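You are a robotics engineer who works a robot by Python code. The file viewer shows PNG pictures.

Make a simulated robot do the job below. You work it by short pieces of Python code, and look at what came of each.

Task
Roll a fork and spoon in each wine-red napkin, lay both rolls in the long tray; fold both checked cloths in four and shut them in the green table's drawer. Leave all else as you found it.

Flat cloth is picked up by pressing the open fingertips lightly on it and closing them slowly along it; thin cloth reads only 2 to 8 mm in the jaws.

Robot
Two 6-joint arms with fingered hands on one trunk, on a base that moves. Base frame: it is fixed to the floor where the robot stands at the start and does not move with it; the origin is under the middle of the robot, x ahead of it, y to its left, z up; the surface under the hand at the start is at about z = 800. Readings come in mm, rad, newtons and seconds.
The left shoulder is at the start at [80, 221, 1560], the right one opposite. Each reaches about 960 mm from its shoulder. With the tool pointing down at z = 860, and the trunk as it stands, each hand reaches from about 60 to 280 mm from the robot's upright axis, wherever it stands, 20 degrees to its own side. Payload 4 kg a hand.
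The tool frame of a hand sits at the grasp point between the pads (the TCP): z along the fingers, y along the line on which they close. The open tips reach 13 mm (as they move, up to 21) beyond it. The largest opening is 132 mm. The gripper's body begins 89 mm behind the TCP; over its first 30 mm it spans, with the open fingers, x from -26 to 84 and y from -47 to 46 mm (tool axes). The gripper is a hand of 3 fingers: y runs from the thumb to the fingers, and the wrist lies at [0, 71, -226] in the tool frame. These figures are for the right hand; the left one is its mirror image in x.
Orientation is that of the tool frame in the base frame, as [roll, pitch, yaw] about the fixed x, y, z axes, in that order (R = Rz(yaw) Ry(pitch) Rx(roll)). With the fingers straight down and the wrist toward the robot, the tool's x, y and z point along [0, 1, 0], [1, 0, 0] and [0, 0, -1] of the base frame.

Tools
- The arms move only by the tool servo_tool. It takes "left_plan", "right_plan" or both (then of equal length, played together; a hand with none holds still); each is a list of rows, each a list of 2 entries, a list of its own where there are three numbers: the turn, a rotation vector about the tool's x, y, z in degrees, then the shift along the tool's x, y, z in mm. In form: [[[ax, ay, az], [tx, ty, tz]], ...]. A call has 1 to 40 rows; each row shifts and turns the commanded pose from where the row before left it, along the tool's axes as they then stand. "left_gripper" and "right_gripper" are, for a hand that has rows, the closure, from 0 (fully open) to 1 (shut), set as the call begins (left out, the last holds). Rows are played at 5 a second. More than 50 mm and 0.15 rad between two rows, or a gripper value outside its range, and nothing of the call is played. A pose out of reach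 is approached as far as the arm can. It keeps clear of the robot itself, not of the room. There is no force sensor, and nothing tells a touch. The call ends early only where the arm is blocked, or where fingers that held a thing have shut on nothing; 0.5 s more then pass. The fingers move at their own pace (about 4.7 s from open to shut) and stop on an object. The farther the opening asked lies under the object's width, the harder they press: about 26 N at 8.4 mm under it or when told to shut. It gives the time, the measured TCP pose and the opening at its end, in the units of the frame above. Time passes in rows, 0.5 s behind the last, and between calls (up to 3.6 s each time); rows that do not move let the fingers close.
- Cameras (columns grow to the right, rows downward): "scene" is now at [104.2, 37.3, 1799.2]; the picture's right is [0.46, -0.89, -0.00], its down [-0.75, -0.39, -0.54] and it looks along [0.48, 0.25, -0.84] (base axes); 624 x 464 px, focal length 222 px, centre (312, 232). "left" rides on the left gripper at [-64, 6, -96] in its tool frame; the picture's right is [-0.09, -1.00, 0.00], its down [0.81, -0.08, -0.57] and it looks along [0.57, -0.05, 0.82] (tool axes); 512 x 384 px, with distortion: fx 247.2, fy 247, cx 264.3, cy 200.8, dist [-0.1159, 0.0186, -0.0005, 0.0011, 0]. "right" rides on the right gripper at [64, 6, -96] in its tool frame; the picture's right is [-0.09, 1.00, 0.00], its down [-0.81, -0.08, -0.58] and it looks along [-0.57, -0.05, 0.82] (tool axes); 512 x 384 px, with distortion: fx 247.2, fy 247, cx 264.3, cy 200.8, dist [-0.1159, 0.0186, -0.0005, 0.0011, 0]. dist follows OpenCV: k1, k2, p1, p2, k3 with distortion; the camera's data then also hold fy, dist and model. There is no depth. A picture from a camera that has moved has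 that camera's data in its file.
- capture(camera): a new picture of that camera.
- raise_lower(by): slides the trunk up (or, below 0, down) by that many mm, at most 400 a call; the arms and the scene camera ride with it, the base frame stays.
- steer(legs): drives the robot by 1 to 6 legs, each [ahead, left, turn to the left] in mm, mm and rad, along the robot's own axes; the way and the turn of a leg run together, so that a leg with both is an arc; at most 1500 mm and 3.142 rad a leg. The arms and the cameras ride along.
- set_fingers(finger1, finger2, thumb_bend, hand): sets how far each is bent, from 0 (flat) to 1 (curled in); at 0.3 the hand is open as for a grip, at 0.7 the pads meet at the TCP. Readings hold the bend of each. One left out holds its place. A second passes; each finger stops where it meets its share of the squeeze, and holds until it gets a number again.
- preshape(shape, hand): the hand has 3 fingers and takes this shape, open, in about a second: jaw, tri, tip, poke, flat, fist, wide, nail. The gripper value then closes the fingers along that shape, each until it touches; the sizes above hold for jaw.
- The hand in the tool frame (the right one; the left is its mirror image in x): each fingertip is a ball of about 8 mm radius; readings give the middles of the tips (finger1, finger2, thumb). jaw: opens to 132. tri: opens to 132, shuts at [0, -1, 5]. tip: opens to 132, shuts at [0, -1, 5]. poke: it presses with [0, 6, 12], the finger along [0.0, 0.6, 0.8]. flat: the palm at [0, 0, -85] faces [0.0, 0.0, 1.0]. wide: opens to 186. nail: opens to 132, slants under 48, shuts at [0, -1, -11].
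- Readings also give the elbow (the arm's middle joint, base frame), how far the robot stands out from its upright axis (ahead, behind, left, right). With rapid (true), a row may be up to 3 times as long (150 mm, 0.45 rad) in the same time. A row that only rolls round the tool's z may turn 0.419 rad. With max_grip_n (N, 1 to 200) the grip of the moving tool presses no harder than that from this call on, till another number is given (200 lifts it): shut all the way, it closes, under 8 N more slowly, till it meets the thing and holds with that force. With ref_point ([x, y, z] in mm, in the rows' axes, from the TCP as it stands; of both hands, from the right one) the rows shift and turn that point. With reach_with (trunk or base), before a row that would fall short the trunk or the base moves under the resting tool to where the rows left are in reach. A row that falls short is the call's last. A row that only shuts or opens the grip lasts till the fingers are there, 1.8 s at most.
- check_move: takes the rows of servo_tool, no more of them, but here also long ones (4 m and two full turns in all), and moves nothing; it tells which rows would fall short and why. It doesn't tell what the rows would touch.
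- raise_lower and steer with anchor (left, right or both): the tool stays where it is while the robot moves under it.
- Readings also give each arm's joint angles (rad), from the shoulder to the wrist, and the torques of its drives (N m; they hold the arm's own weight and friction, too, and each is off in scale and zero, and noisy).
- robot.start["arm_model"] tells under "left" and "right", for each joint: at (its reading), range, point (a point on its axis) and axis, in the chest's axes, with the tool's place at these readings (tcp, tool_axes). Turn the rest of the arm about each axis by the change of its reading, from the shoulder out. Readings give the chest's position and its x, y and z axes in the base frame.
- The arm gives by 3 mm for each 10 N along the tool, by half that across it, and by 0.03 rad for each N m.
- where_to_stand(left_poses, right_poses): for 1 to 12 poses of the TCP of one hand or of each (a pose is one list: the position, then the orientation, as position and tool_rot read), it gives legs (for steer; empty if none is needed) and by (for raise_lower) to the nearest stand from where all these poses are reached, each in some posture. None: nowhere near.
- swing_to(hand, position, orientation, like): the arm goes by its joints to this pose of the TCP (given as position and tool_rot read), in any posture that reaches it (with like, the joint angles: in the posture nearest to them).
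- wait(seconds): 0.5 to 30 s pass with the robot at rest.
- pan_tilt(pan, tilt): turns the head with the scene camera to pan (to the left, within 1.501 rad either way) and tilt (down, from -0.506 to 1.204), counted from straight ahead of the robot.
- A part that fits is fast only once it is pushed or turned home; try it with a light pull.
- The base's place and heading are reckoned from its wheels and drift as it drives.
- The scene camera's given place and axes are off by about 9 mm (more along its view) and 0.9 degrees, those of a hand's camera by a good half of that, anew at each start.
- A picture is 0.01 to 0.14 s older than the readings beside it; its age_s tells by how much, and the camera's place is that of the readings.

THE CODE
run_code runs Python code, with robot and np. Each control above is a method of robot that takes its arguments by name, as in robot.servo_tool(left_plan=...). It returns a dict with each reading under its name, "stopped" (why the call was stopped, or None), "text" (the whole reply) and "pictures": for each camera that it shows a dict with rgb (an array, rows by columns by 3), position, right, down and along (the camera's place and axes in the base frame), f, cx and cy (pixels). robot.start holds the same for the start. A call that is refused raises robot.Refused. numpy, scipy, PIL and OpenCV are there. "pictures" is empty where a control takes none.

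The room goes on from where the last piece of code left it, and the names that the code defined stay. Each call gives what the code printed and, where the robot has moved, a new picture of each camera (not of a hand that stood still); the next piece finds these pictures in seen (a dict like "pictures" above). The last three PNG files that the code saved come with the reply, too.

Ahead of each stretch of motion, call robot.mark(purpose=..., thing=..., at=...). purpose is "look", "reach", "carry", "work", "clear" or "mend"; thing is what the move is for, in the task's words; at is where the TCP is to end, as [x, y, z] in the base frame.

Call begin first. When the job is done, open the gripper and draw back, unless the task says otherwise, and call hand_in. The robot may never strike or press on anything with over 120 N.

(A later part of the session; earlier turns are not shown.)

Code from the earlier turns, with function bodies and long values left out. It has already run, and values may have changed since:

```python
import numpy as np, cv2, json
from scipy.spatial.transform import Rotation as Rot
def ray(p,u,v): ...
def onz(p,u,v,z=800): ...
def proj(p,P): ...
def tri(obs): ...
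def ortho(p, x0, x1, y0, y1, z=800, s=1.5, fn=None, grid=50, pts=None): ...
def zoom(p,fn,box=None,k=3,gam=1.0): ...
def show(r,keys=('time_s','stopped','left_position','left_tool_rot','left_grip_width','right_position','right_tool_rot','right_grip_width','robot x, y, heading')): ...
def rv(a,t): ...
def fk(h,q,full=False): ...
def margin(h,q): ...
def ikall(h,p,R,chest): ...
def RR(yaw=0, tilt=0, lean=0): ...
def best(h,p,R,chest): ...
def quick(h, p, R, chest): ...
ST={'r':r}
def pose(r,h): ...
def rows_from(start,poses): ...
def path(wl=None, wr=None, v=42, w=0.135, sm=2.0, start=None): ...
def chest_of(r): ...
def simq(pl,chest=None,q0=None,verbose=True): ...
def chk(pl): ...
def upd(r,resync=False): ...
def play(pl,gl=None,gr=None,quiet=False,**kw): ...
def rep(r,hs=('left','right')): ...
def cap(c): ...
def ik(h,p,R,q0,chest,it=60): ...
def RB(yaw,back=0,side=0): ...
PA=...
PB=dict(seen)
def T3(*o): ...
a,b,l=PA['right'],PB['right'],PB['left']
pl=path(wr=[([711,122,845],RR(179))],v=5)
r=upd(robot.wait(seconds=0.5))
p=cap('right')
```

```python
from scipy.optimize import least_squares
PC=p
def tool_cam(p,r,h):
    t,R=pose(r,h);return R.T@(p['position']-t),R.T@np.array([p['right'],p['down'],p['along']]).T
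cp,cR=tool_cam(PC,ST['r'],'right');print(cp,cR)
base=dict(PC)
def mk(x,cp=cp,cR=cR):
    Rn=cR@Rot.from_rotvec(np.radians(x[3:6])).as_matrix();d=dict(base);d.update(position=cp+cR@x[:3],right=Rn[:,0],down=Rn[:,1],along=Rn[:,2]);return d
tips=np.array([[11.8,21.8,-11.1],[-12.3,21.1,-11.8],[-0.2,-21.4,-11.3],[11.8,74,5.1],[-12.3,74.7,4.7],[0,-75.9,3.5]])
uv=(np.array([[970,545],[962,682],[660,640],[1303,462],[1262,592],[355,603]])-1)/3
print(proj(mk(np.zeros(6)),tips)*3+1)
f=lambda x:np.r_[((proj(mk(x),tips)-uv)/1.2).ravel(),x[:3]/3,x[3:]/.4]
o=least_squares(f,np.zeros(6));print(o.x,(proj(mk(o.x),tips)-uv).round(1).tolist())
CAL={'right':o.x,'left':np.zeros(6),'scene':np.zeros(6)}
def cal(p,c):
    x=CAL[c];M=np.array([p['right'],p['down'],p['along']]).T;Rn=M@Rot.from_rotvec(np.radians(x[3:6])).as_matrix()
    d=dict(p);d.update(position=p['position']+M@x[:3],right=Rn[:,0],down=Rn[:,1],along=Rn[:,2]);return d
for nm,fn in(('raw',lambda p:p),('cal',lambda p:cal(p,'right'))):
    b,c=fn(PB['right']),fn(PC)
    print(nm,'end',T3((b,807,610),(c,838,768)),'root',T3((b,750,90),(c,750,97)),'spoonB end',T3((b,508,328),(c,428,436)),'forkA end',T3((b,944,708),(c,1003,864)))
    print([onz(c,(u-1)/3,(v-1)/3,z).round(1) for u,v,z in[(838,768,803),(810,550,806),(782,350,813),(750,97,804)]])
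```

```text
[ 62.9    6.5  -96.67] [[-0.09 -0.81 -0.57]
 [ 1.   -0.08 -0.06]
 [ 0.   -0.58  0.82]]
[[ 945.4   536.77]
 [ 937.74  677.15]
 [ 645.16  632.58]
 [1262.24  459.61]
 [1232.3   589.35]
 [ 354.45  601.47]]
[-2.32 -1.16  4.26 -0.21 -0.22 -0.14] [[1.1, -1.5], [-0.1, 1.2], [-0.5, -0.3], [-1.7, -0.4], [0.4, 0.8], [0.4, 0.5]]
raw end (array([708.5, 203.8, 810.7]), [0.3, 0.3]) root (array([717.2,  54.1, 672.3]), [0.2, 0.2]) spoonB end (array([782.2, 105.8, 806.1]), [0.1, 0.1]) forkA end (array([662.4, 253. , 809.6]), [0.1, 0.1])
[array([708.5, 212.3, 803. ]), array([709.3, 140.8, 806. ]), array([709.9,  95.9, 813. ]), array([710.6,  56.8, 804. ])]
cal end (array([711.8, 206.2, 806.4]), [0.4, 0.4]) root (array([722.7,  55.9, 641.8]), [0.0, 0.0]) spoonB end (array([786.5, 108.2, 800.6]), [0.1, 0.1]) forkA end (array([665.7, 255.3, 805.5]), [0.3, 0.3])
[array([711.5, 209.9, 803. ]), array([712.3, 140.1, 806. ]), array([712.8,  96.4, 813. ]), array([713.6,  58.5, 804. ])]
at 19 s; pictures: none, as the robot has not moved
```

```python
robot.mark(purpose="reach",thing="fork",at=[712.5,120,797])
R=RR(179)
r=play(path(wr=[([712.5,120,801],R)],v=14));print(r['right_joint torques'])
for z in(798,795.5):
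    r=play({'right':[(np.array([712.5,120,z]),R)]});print(r['right_joint torques'])
    if r['right_position'][2]-z>0.9:break
p=cap('right');zoom(p,'a.png')
```

```text
t=20.4 right [712.7 120.8 801.1] err [0.2 0.8 0.1] rot 0.002 w 25.3 tips [[11.8, 21.8, -11.1], [-12.3, 21.1, -11.8], [-0.2, -21.4, -11.3]] q [-0.47  0.49  0.8  -0.48 -0.71 -2.38]
[-0.14, 18.97, 0.65, 6.9, -0.08, 0.6, 0.01]
t=21.2 right [713.  120.5 798.2] err [0.5 0.5 0.2] rot 0.003 w 25.3 tips [[11.8, 21.8, -11.1], [-12.3, 21.1, -11.8], [-0.2, -21.4, -11.3]] q [-0.47  0.5   0.78 -0.49 -0.7  -2.37]
[-1.65, 18.81, 0.02, 7.38, -0.11, 0.6, -0.1]
t=21.8 right [713.7 120.7 797.5] err [1.2 0.7 2. ] rot 0.006 w 25.5 tips [[11.8, 21.8, -11.1], [-12.3, 21.1, -11.8], [0.0, -20.6, -13.3]] q [-0.47  0.5   0.77 -0.5  -0.69 -2.36]
[-0.79, 16.85, -0.07, 5.61, 0.02, 0.33, 0.01]
at 22 s; pictures: scene, right, a.png
```

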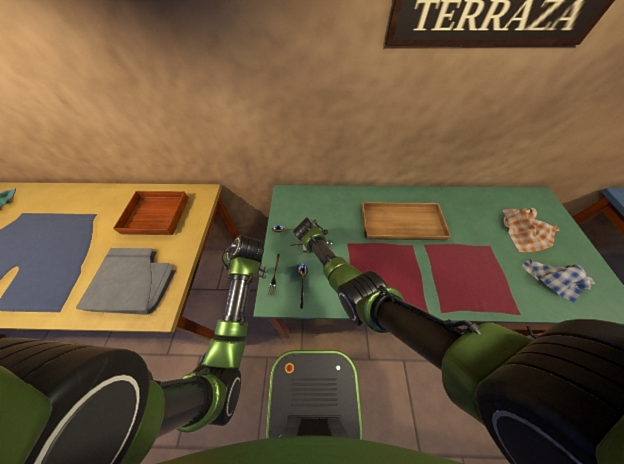

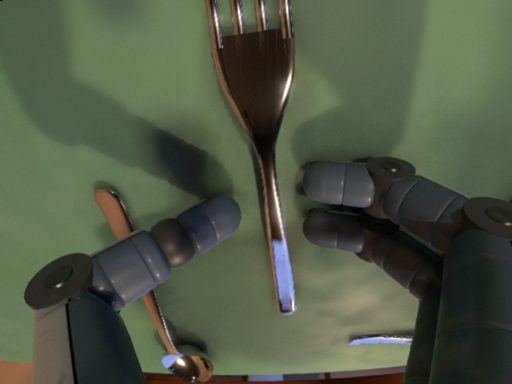

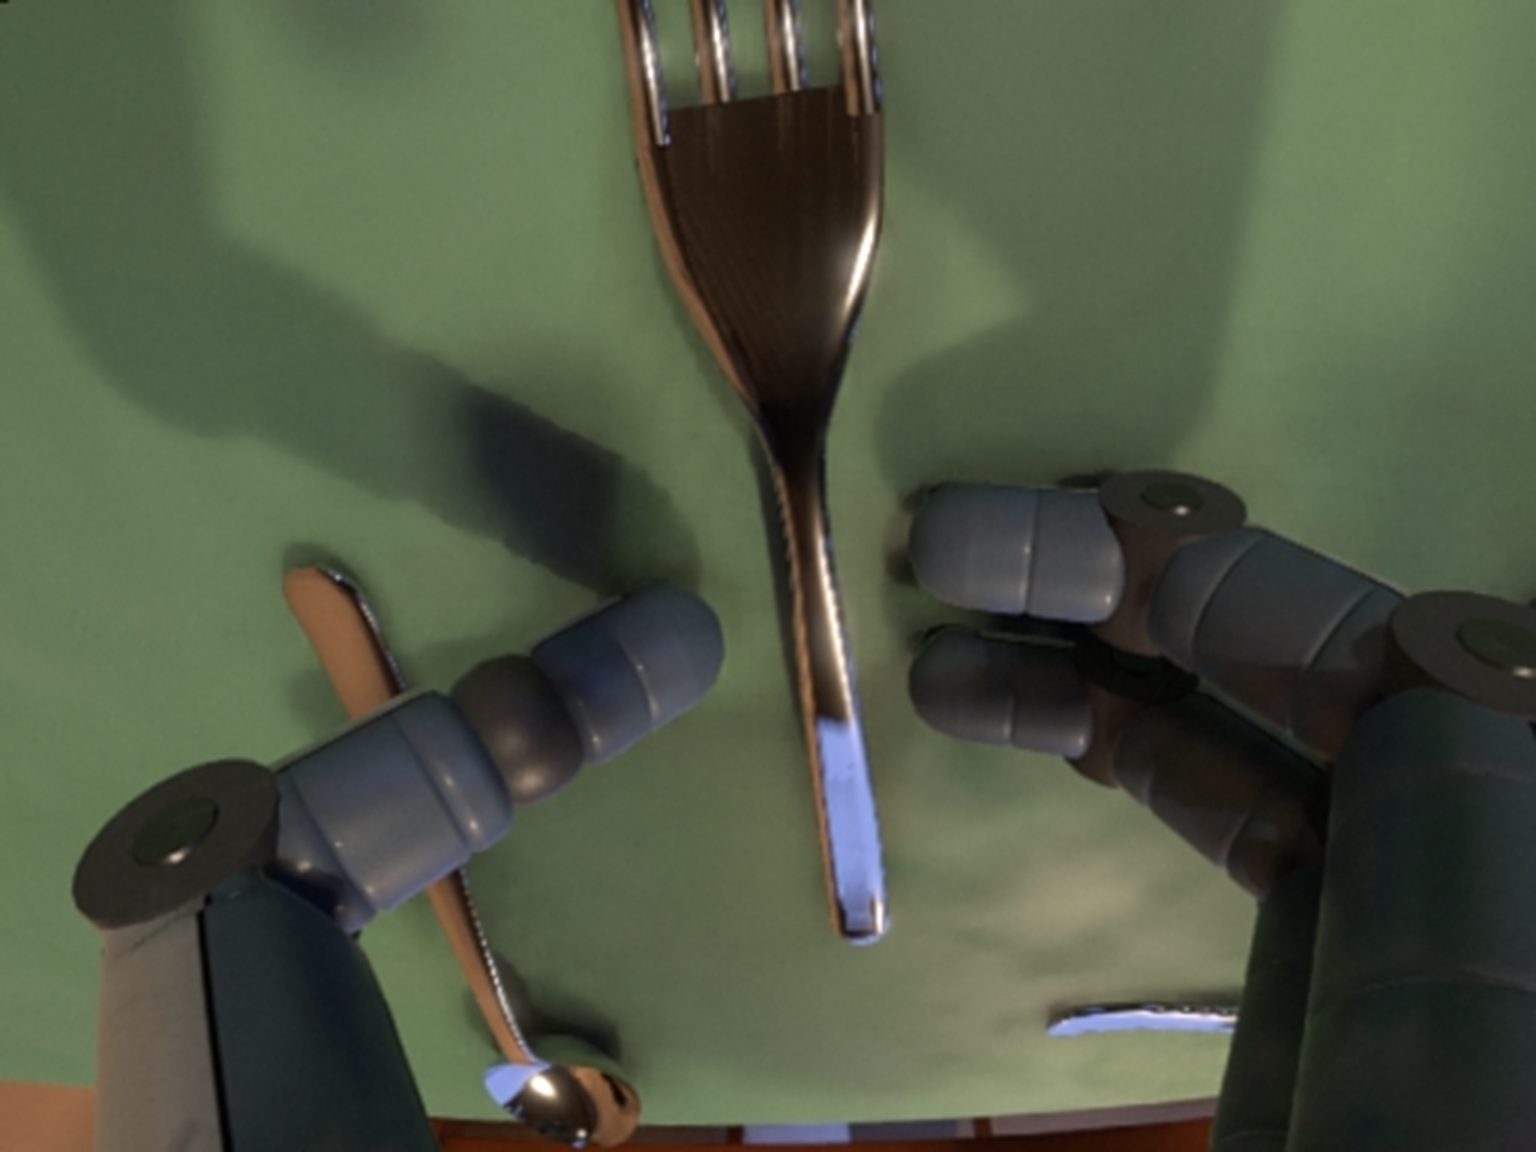

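```python
robot.mark(purpose="reach",thing="fork",at=[712.5,120,797])
R=RR(179)
r=play({'right':[(np.array([712.5,120,796.5]),R)]*6},gr=1.0,max_grip_n=8)
p0=cap('right')
robot.mark(purpose="carry",thing="fork",at=[712.5,120,835])
r=play(path(wr=[([712.5,120,835],R)],v=8,sm=1))
p=cap('right');zoom(p0,'a.png',k=2);zoom(p,'b.png',k=2)
```

```text
t=24.1 right [713.3 120.6 796.9] err [0.8 0.6 0.4] rot 0.003 w 5.9 tips [[12.0, 8.8, -10.1], [-12.6, 9.8, -11.1], [0.7, -11.0, -13.2]] q [-0.47  0.5   0.77 -0.49 -0.69 -2.37]
t=25.7 right [712.4 121.  834.5] err [-0.1  1.  -0.5] rot 0.002 w 5.7 tips [[12.0, 8.8, -10.1], [-12.6, 9.8, -11.1], [0.7, -11.0, -13.2]] q [-0.47  0.45  0.98 -0.42 -0.83 -2.46]
at 26 s; pictures: scene, right, a.png, b.png
```

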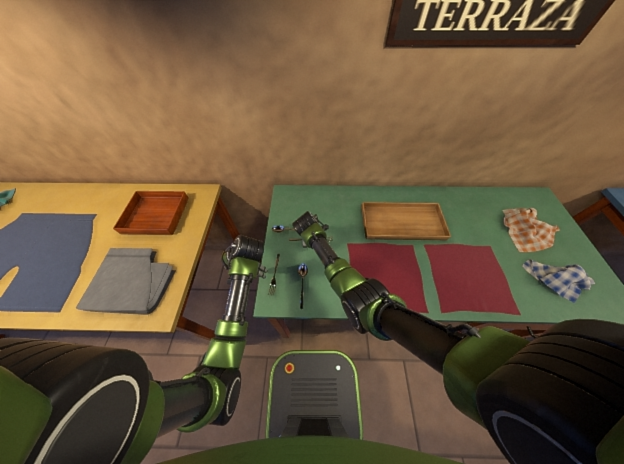

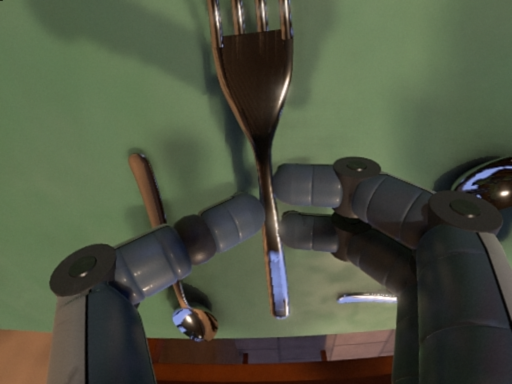

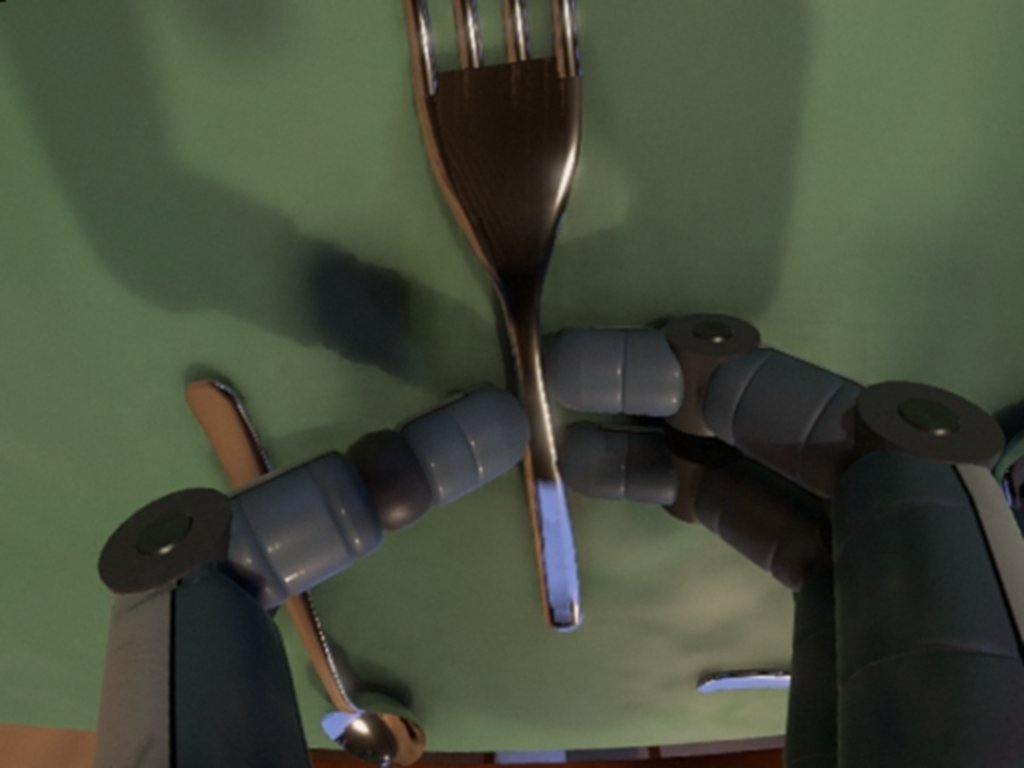

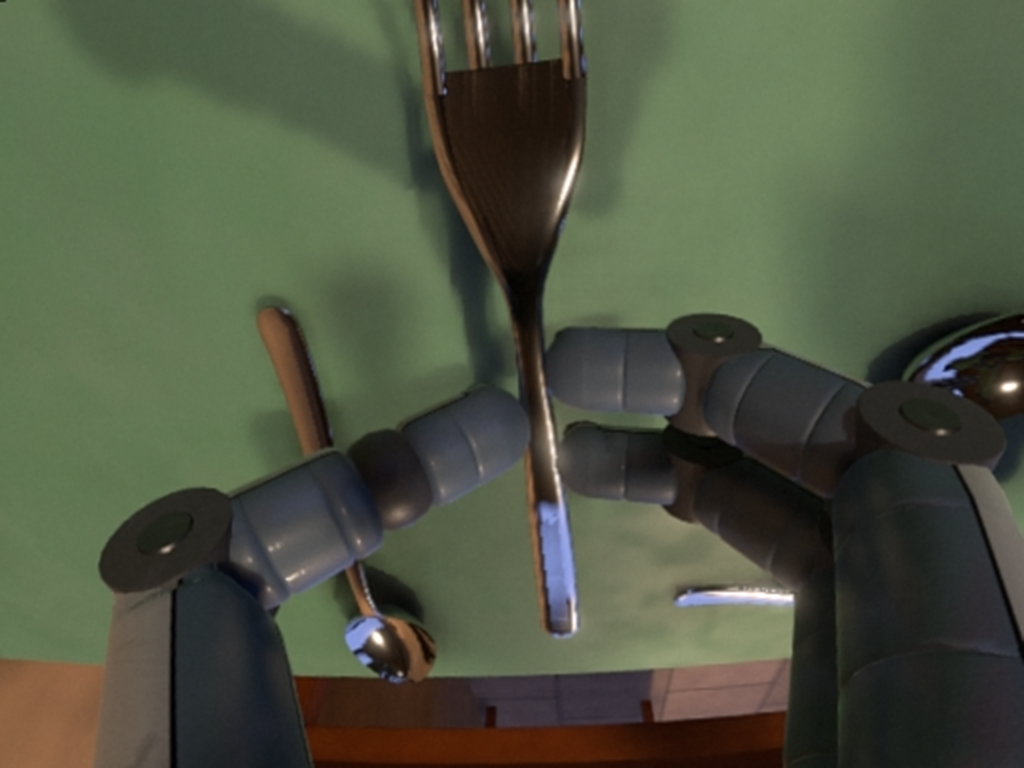

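```python
robot.mark(purpose="reach",thing="spoon",at=[522,149,845])
r=upd(robot.preshape(shape='nail',hand='left'))
pl=path(wl=[([545,320,885],RB(-98,4)),([522,149,845],RR(-92))],wr=[([690,50,870],RR(178)),([640,-45,880],RR(175))],v=16)
simq(pl)
if chk(pl):
    r=play(pl,gl=0.81)
    PD=cap('left');zoom(PD,'a.png')
```

```text
left 19 rows maxerr 0.001 min [-0.61 -0.08  1.45 -0.71 -1.93 -1.69] max [-0.1   0.13  1.84 -0.62 -1.6  -1.12] maxstep 0.04
right 19 rows maxerr 0.001 min [-0.46  0.07  0.98 -0.42 -1.03 -2.81] max [-0.19  0.44  1.62 -0.21 -0.83 -2.47] maxstep 0.07
check: every row is in reach
t=31.6 left [522.4 148.7 844.3] err [ 0.4 -0.3 -0.7] rot 0.005 w 26.2 tips [[-12.4, 19.5, -11.0], [12.4, 20.0, -10.8], [-0.6, -21.8, -11.8]] q [-0.61  0.12  1.46 -0.62 -1.94 -1.12]
t=31.6 right [640.3 -44.4 880.1] err [0.3 0.6 0.1] rot 0.005 w 5.7 tips [[12.0, 8.8, -10.1], [-12.6, 9.8, -11.1], [0.7, -11.0, -13.2]] q [-0.2   0.07  1.64 -0.21 -1.03 -2.81]
at 32 s; pictures: scene, right, left, a.png
```

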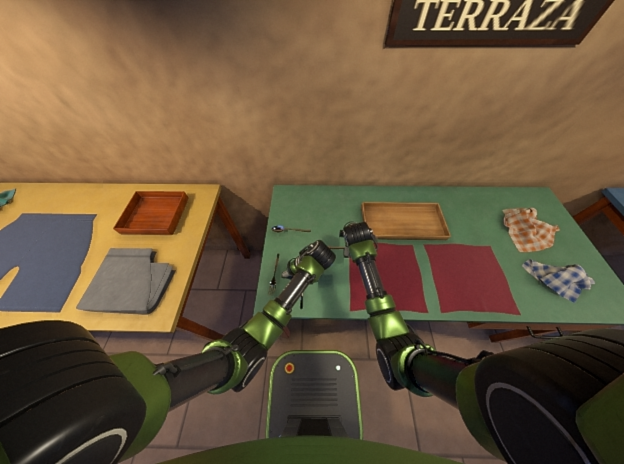

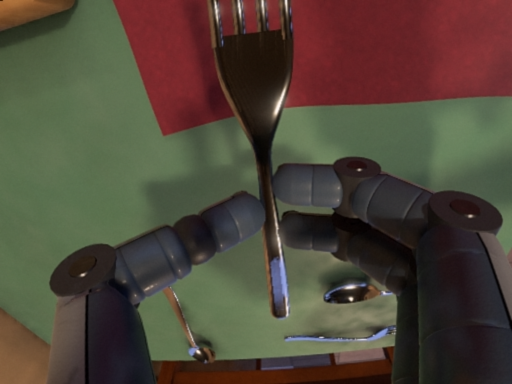

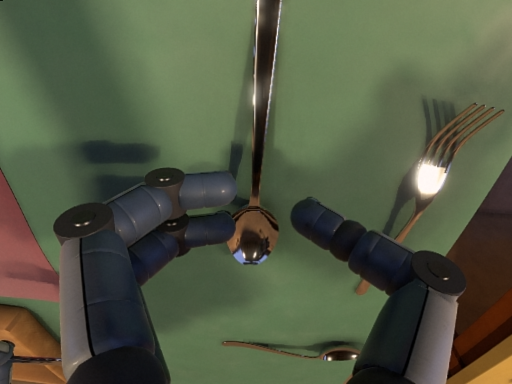

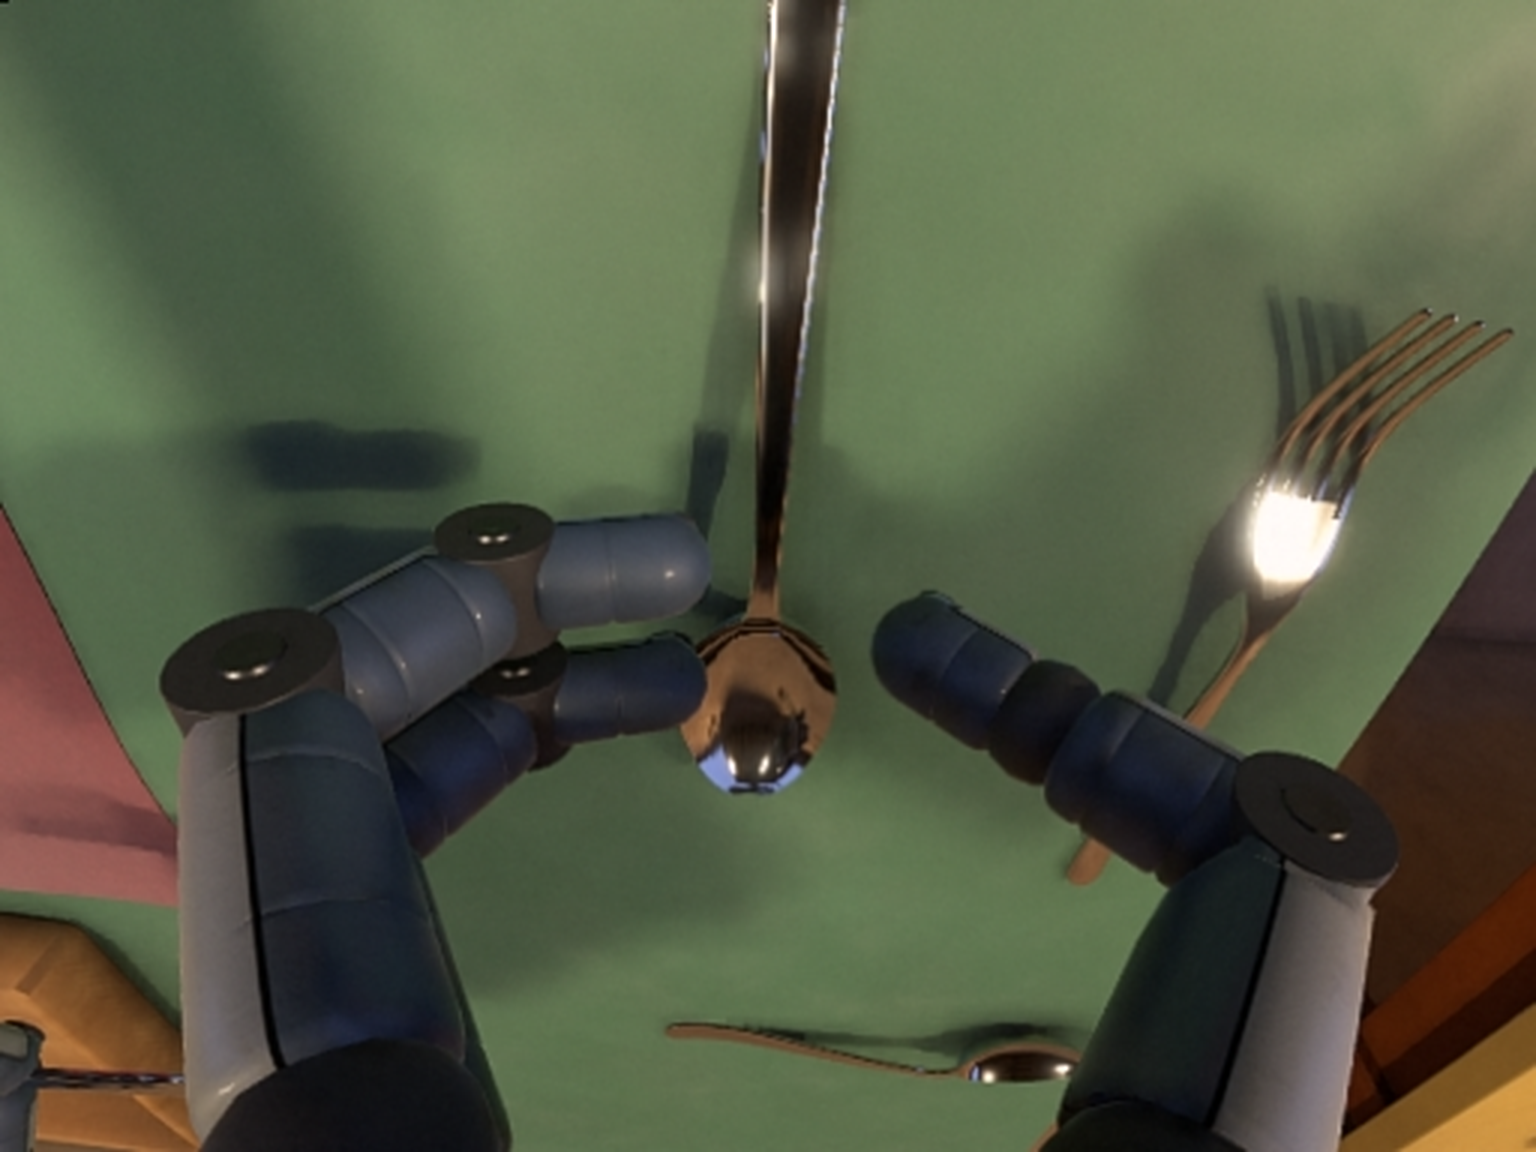

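```python
cpl,cRl=tool_cam(PD,ST['r'],'left')
tipsL=np.array([[-12.4,19.5,-11.0],[12.4,20.0,-10.8],[-0.6,-21.8,-11.8],[-12.2,73.9,5.2],[11.2,74.5,4.2],[0,-74.9,3.7]])
uvL=(np.array([[655,568],[660,683],[925,652],[355,493],[386,608],[1198,620]])-1)/3
print(proj(mk(np.zeros(6),cpl,cRl),tipsL)*3+1)
f=lambda x:np.r_[((proj(mk(x,cpl,cRl),tipsL)-uvL)/1.2).ravel(),x[:3]/3,x[3:]/.4]
o=least_squares(f,np.zeros(6));print(o.x,(proj(mk(o.x,cpl,cRl),tipsL)-uvL).round(1).tolist());CAL['left']=o.x
c=cal(PD,'left');l=cal(PB['left'],'left');b=cal(PB['right'],'right')
print('neck',T3((c,763,618),(l,82,478),(b,1378,410)),'tip',T3((c,750,793),(l,190,620),(b,1168,424)))
print('forkA end',T3((c,1078,880),(l,543,694),(b,944,708)),'tine',T3((c,1428,312),(l,298,130)),T3((c,1510,332),(l,384,122)),'neck',T3((c,1257,628),(l,450,445)),'root',T3((c,1300,497),(l,428,308)))
print([onz(c,(u-1)/3,(v-1)/3,z).round(1) for u,v,z in[(806,5,805),(790,250,808),(772,500,813),(763,618,815)]])
```

```text
[[ 663.    542.45]
 [ 661.54  680.33]
 [ 948.16  637.53]
 [ 333.33  465.68]
 [ 360.55  592.47]
 [1229.03  606.27]]
[ 2.82 -2.51 -8.5   0.   -0.49  0.08] [[1.8, -1.1], [0.1, 2.4], [0.2, -0.3], [0.1, -0.6], [-2.0, -0.2], [-0.6, -0.2]]
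neck (array([546.7, 144.2, 816.2]), [0.2, 0.9, 0.8]) tip (array([606.8, 143.7, 814.7]), [1.7, 1.6, 2.7])
forkA end (array([664.6, 255. , 802.1]), [1.8, 1.2, 2.8]) tine (array([470.9, 260.7, 818.8]), [0.6, 0.6]) (array([472.6, 280.3, 818.2]), [0.5, 0.5]) neck (array([551.3, 263.8, 809.4]), [1.7, 1.7]) root (array([517.8, 266.3, 800.1]), [0.5, 0.5])
[array([436.1, 147.3, 805. ]), array([473.1, 146.6, 808. ]), array([519.8, 145.2, 813. ]), array([547.9, 144.1, 815. ])]
at 32 s; pictures: none, as the robot has not moved
```

```python
R=RR(-91.5)
robot.mark(purpose="reach",thing="spoon",at=[519,145,799])
r=play(path(wl=[([519,145,825],R),([519,145,799.5],R,12)],v=14))
p0=cap('left');zoom(p0,'a.png',k=2)
r=play({'left':[(np.array([519,145,799.5]),R)]*6},gl=1.0,max_grip_n=8)
robot.mark(purpose="carry",thing="spoon",at=[519,145,835])
r=play(path(wl=[([519,145,835],R)],v=8,sm=1))
p=cap('left');zoom(p,'b.png',k=2)
```

```text
t=33.2 left [519.  145.1 799. ] err [ 0.   0.1 -0.5] rot 0.007 w 26.2 tips [[-12.4, 19.5, -11.0], [12.4, 20.0, -10.8], [-0.6, -21.8, -11.8]] q [-0.62  0.15  1.3  -0.59 -1.84 -1.02]
t=35.9 left [519.1 145.1 799. ] err [ 0.1  0.1 -0.5] rot 0.006 w 0.0 tips [[-11.6, 2.9, -12.1], [11.2, 3.7, -12.2], [-0.7, -6.0, -13.8]] q [-0.62  0.15  1.3  -0.59 -1.84 -1.02]
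t=37.7 left [519.3 144.9 834.6] err [ 0.3 -0.1 -0.4] rot 0.004 w 0.0 tips [[-12.3, 3.3, -11.6], [11.5, 3.0, -11.8], [0.3, -6.5, -13.4]] q [-0.62  0.13  1.43 -0.61 -1.93 -1.09]
at 38 s; pictures: scene, left, a.png, b.png
```

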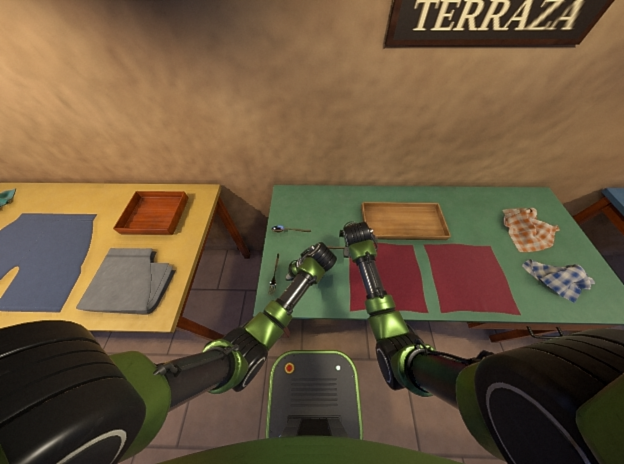

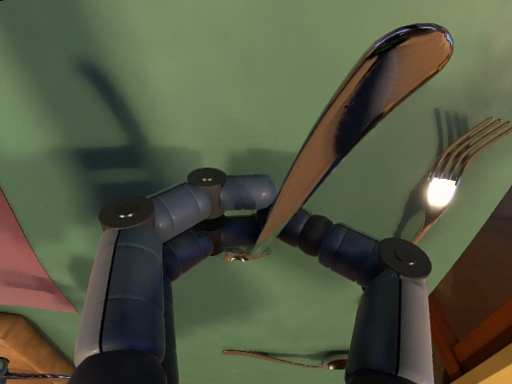

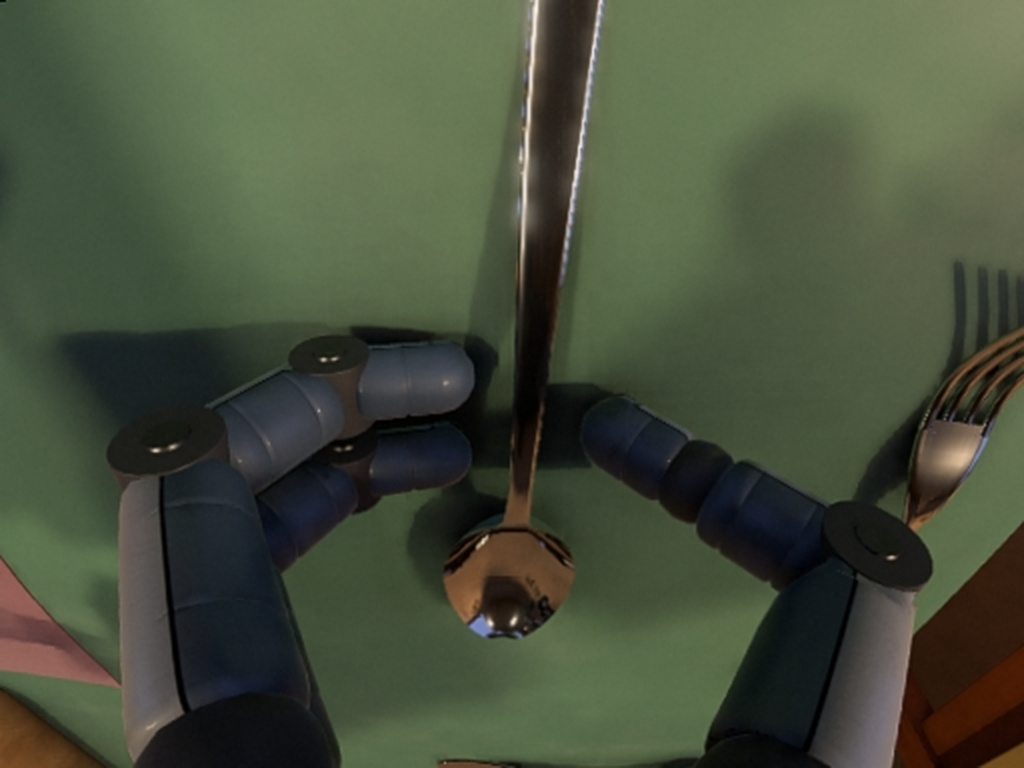

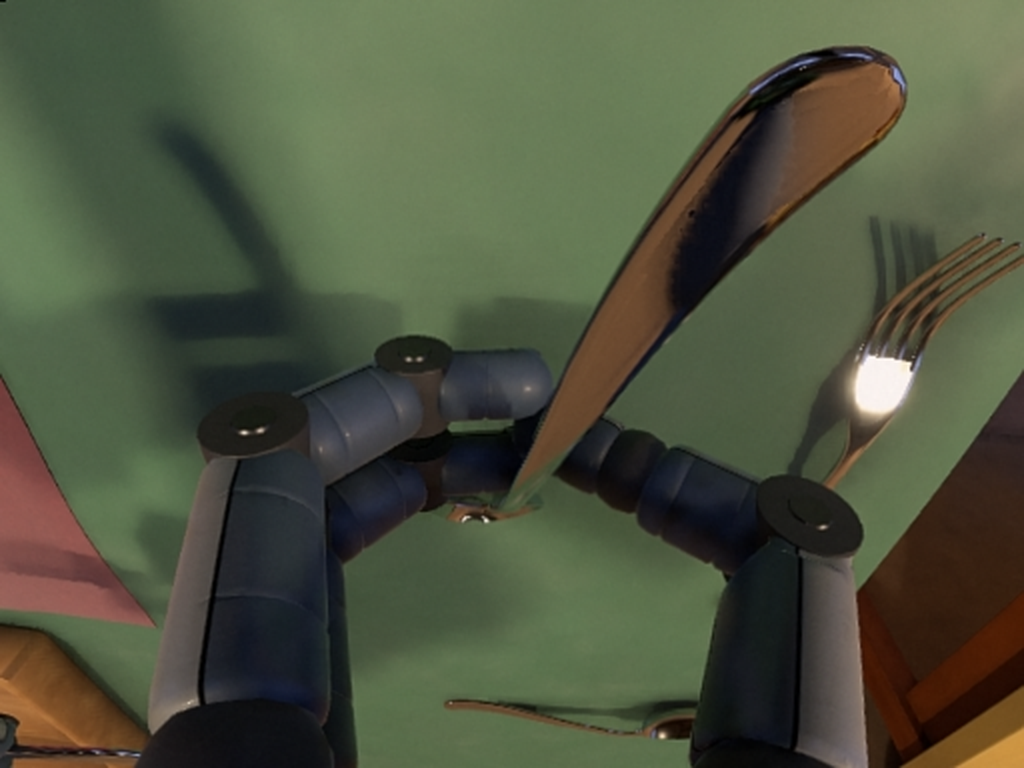

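```python
robot.mark(purpose="mend",thing="spoon",at=[519,145,799])
r=play(path(wl=[([519,145,798.5],R)],v=7,sm=1))
r=play({'left':[(np.array([519,145,798.5]),R)]*4},gl=0.81)
p=cap('left');zoom(p,'a.png',k=3)
```

```text
t=39.5 left [519.6 144.9 798.5] err [ 0.6 -0.1  0. ] rot 0.007 w 0.0 tips [[-12.3, 3.3, -11.6], [11.5, 3.0, -11.8], [0.3, -6.5, -13.4]] q [-0.62  0.15  1.3  -0.59 -1.83 -1.02]
t=41.1 left [519.5 144.7 798.3] err [ 0.5 -0.3 -0.2] rot 0.006 w 25.1 tips [[-11.8, 21.1, -10.3], [12.0, 21.2, -10.3], [0.5, -21.6, -12.5]] q [-0.62  0.15  1.29 -0.59 -1.83 -1.02]
at 41 s; pictures: scene, left, a.png
```

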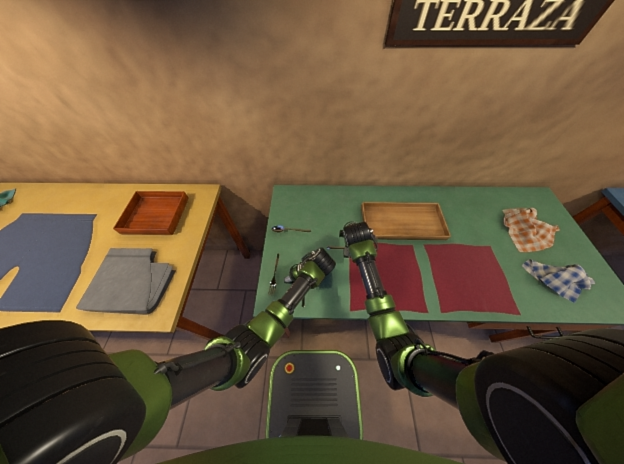

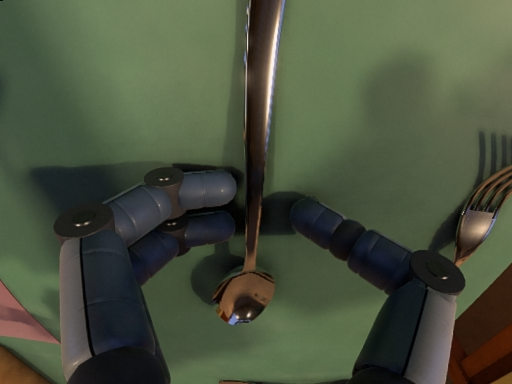

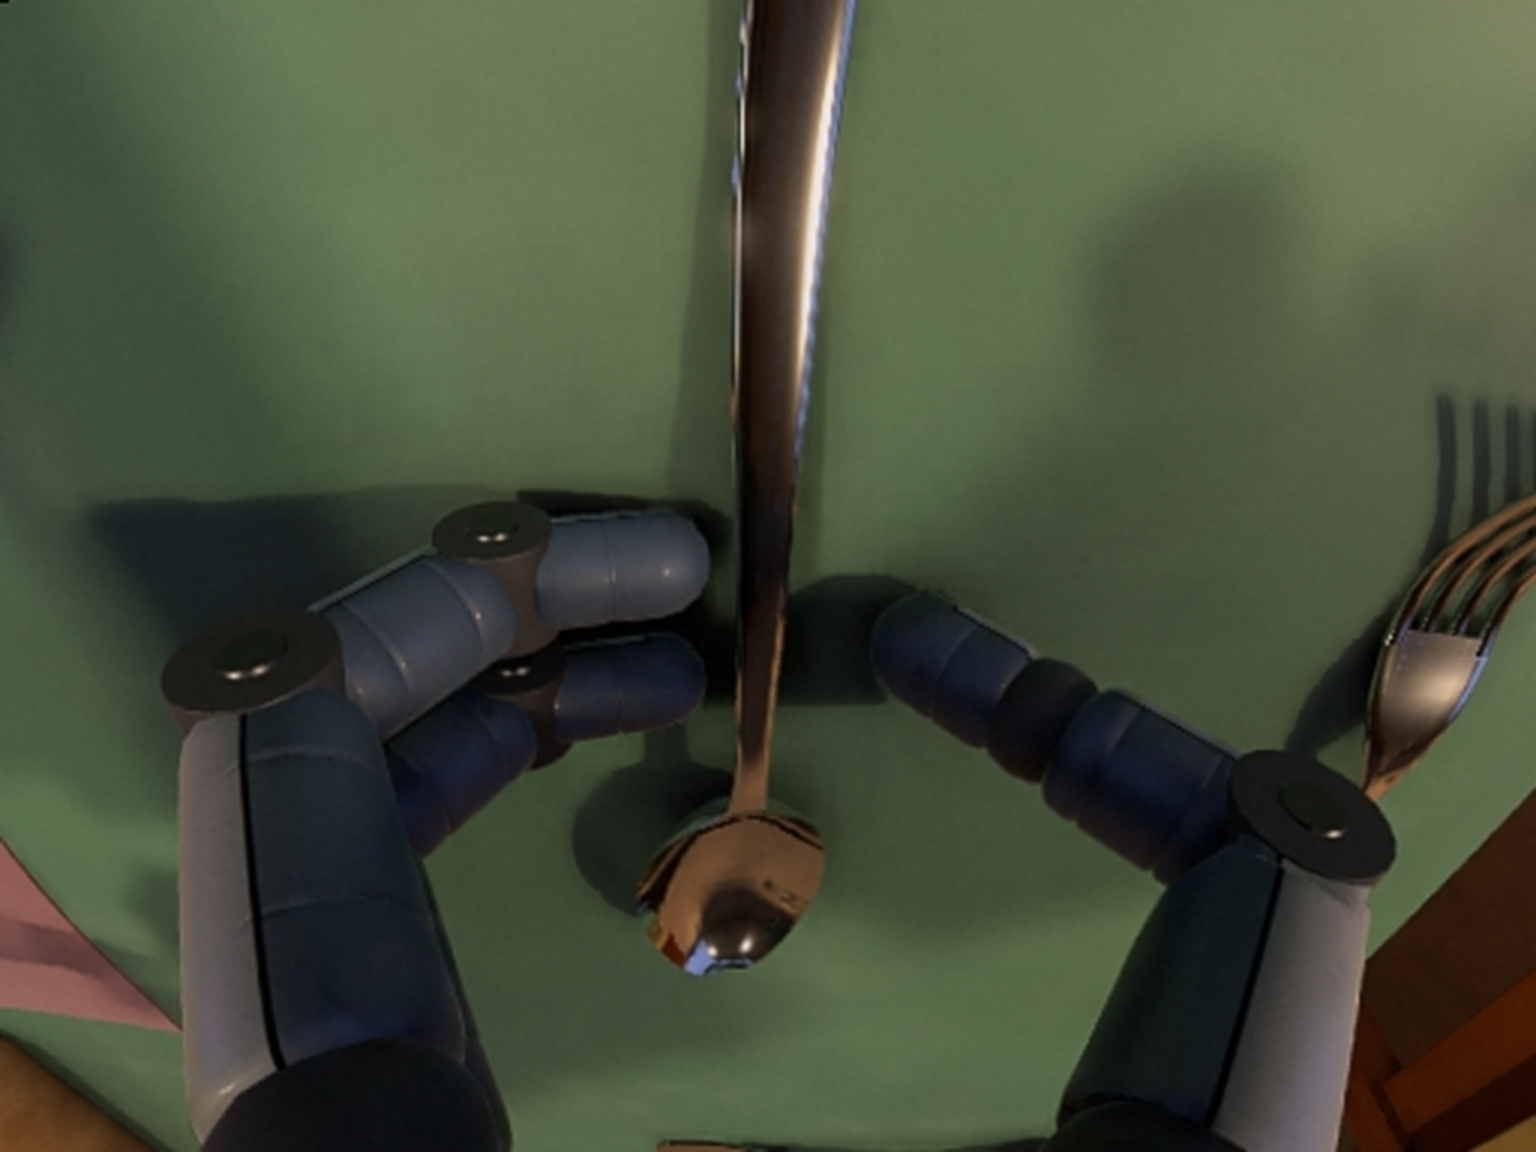

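```python
def onplane(p,u,v,P0,P1,k=3):
    o,d=ray(p,(u-(k-1)/2)/k,(v-(k-1)/2)/k);e=np.array(P1,float)-P0;n=np.array([-e[1],e[0],0]);return o+d*((np.r_[P0[:2],0]-o)@n)/(d@n)
l=cal(PB['left'],'left')
print([onplane(l,u,v,[436,147.3],[547.9,144.1]).round(1) for u,v in[(3,320),(28,378),(55,440),(82,478)]])
c=cal(PD,'left')
print([onplane(c,u,v,[786.5,108],[796,240]).round(1) for u,v in[(668,1030),(750,1032),(820,1052),(900,1069),(965,1075)]])
print([onplane(c,u,v,[664.6,255],[471.7,270.5]).round(1) for u,v in[(1078,880),(1200,715),(1230,670),(1257,628),(1300,497)]])
p=cal(cap('left'),'left');zoom(p,'a.png',k=2)
print([onz(p,(u-1)/3,(v-1)/3,z).round(1) for u,v,z in[(803,5,806),(780,300,809),(762,600,812),(748,810,815),(715,972,814)]])
```

```text
[array([499. , 145.5, 809.6]), array([514.7, 145.1, 813.1]), array([532.5, 144.5, 817.1]), array([545.7, 144.2, 816.7])]
[array([786.4, 106.9, 800.5]), array([789. , 143. , 798.8]), array([791.3, 174.1, 806. ]), array([793.8, 209.3, 812. ]), array([795.9, 238.5, 813.9])]
[array([666.8, 254.8, 799.4]), array([580.7, 261.7, 806.8]), array([564. , 263.1, 807.8]), array([550. , 264.2, 808.4]), array([518.5, 266.7, 799.6])]
[array([438.1, 142. , 806. ]), array([468.4, 141.2, 809. ]), array([510. , 140.6, 812. ]), array([553.6, 139.6, 815. ]), array([614.2, 132.9, 814. ])]
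at 41 s; pictures: a.png
```

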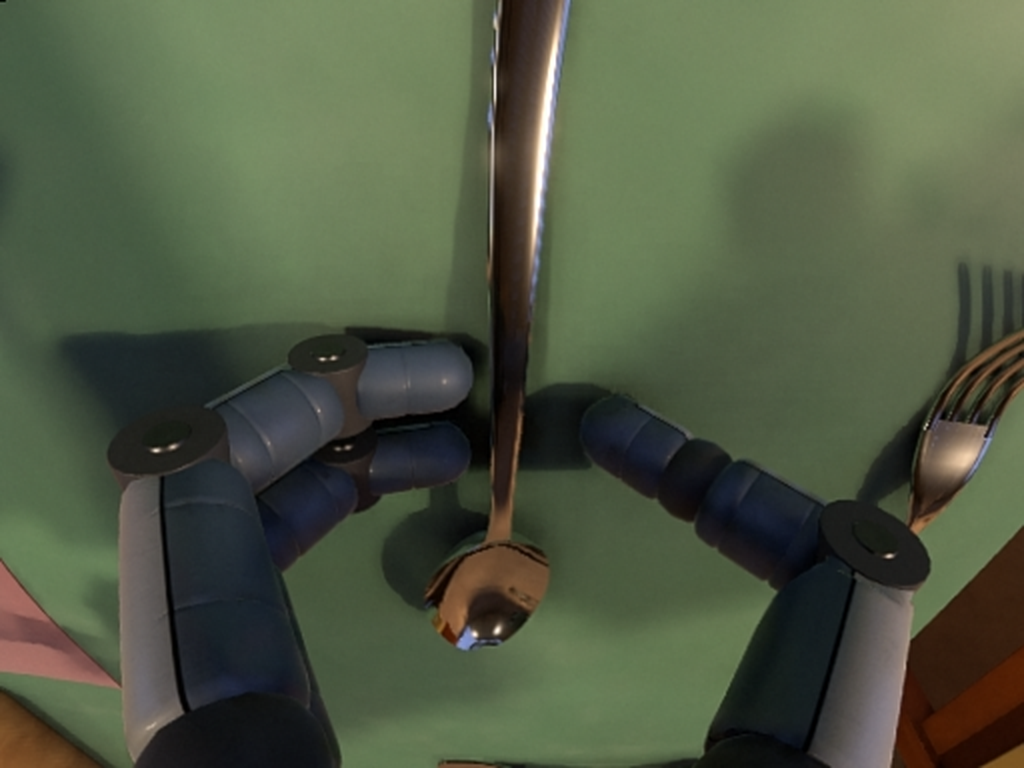

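```python
R=RR(-91.5)
robot.mark(purpose="mend",thing="spoon",at=[534,140.5,803])
r=play(path(wl=[([534,140.5,802.5],R)],v=10,sm=1))
r=play({'left':[(np.array([534,140.5,802.5]),R)]*6},gl=1.0,max_grip_n=8)
p=cap('left');zoom(p,'a.png',k=3)
```

```text
t=42.1 left [534.5 140.  802.2] err [ 0.5 -0.5 -0.3] rot 0.006 w 25.1 tips [[-11.8, 21.1, -10.3], [12.0, 21.2, -10.3], [0.5, -21.6, -12.5]] q [-0.61  0.19  1.25 -0.59 -1.83 -1.03]
t=44.9 left [534.4 140.2 802. ] err [ 0.4 -0.3 -0.5] rot 0.006 w 0.0 tips [[-11.7, 4.0, -11.3], [11.6, 4.3, -12.4], [0.7, -3.5, -13.1]] q [-0.61  0.19  1.25 -0.59 -1.83 -1.03]
at 45 s; pictures: scene, left, a.png
```

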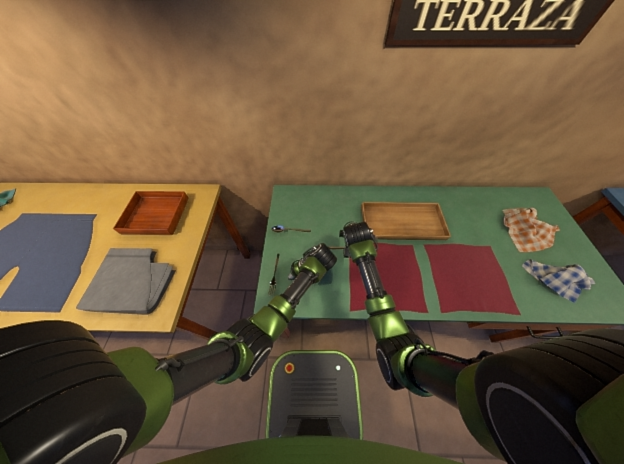

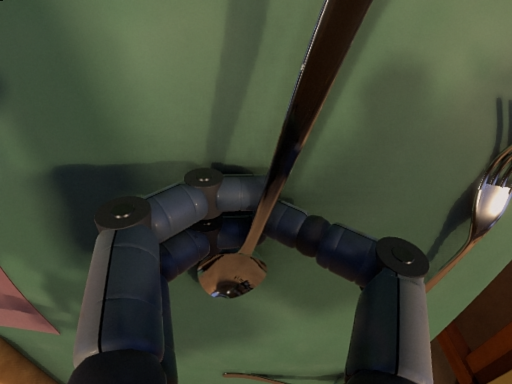

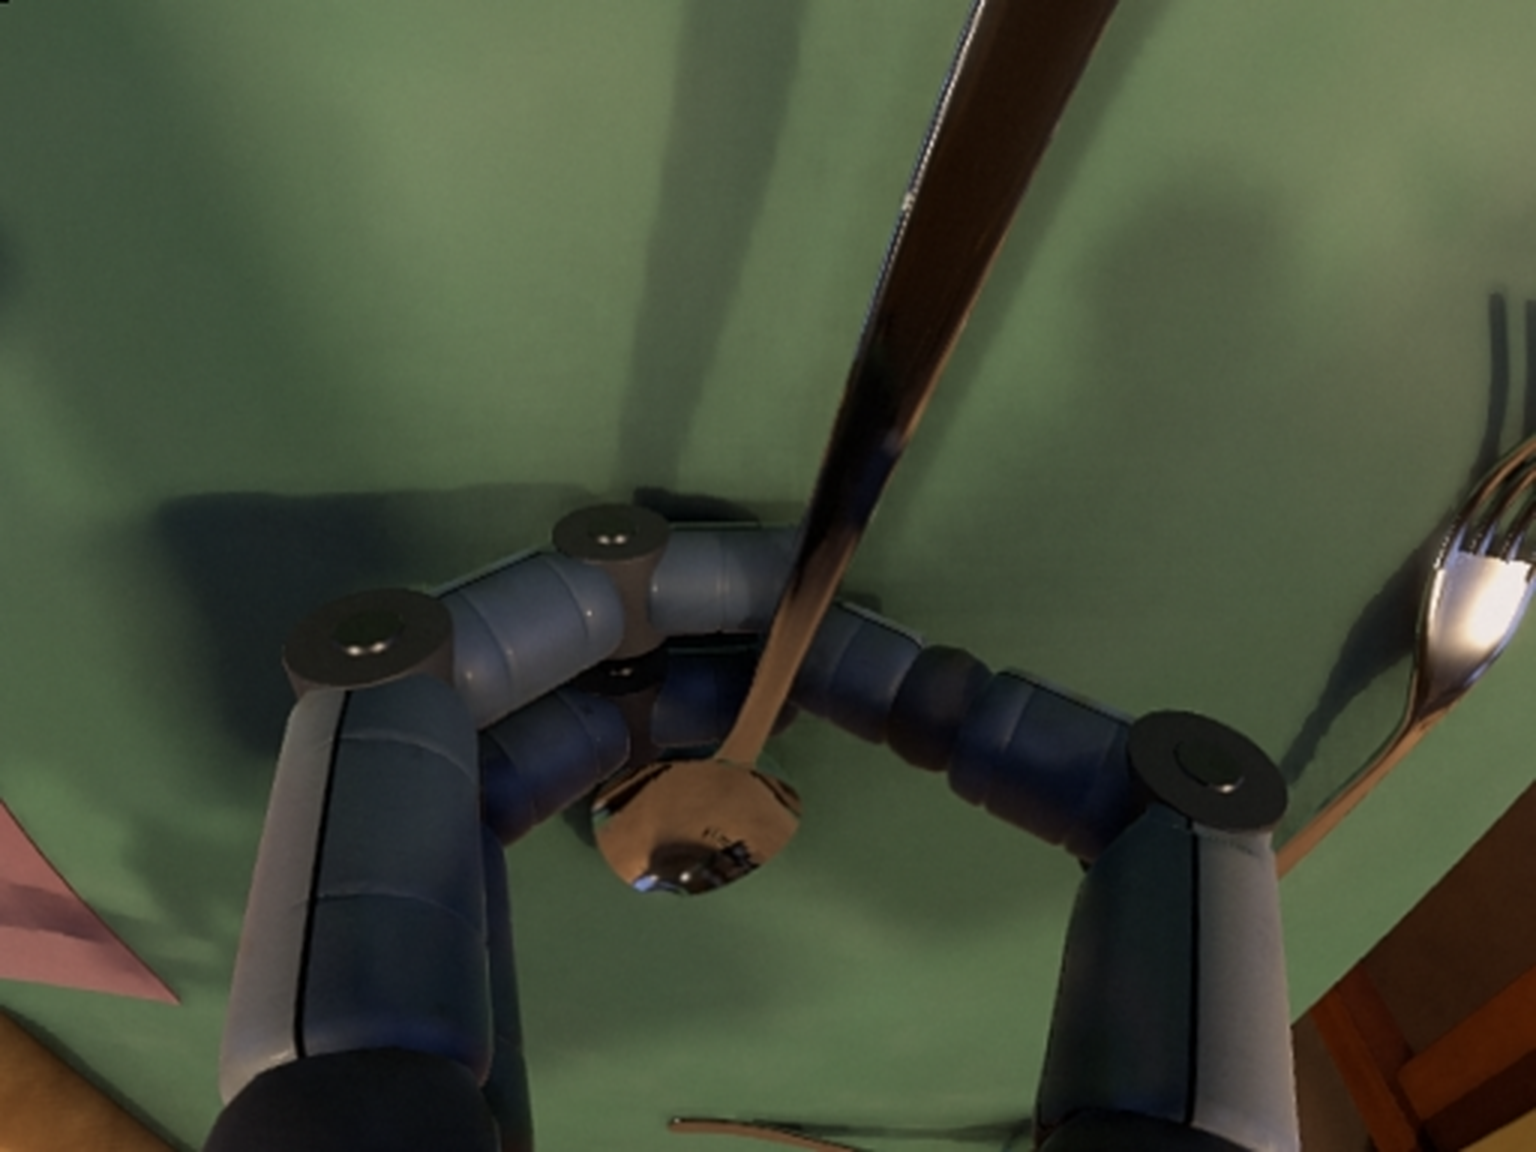

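```python
robot.mark(purpose="mend",thing="spoon",at=[530,141,826])
r=play({'left':[(np.array([534,140.5,801]),R)]*3},gl=0.78)
r=play(path(wl=[([530,141,830],R)],v=15,sm=1))
r=upd(robot.preshape(shape='jaw',hand='left'));rep(r,['left'])
r=play(path(wl=[([528,141,826],R)],v=0.25,sm=1),gl=0.80)
p=cap('left');zoom(p,'a.png',k=3)
```

```text
t=46.0 left [534.1 140.4 800.5] err [ 0.1 -0.1 -0.5] rot 0.006 w 29.7 tips [[-12.3, 22.0, -11.6], [12.4, 23.8, -10.9], [-0.5, -23.3, -11.6]] q [-0.61  0.19  1.25 -0.59 -1.82 -1.03]
t=47.2 left [530.2 140.5 829.5] err [ 0.2 -0.5 -0.5] rot 0.006 w 28.6 tips [[-12.3, 22.0, -11.6], [12.4, 21.4, -10.1], [-0.5, -23.3, -11.6]] q [-0.62  0.16  1.37 -0.61 -1.9  -1.08]
t=48.1 left [530.1 140.6 829.4] err [ 0.1 -0.4 -0.6] rot 0.006 w 128.0 tips [[-11.5, 71.5, 5.1], [11.6, 71.2, 6.7], [0.3, -73.1, 3.5]] q [-0.62  0.16  1.37 -0.61 -1.9  -1.08]
STOPPED stopped in row 12 (right hand): the held thing left the tool; the commanded pose is now the measured one
t=52.8 left [529.2 141.  828.2] err [0. 0. 0.] rot 0.000 w 25.7 tips [[-12.4, 20.9, 5.0], [12.1, 21.3, 5.9], [0.0, -21.8, 4.6]] q [-0.62  0.16  1.37 -0.61 -1.9  -1.07]
at 53 s; pictures: scene, right, left, a.png
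```

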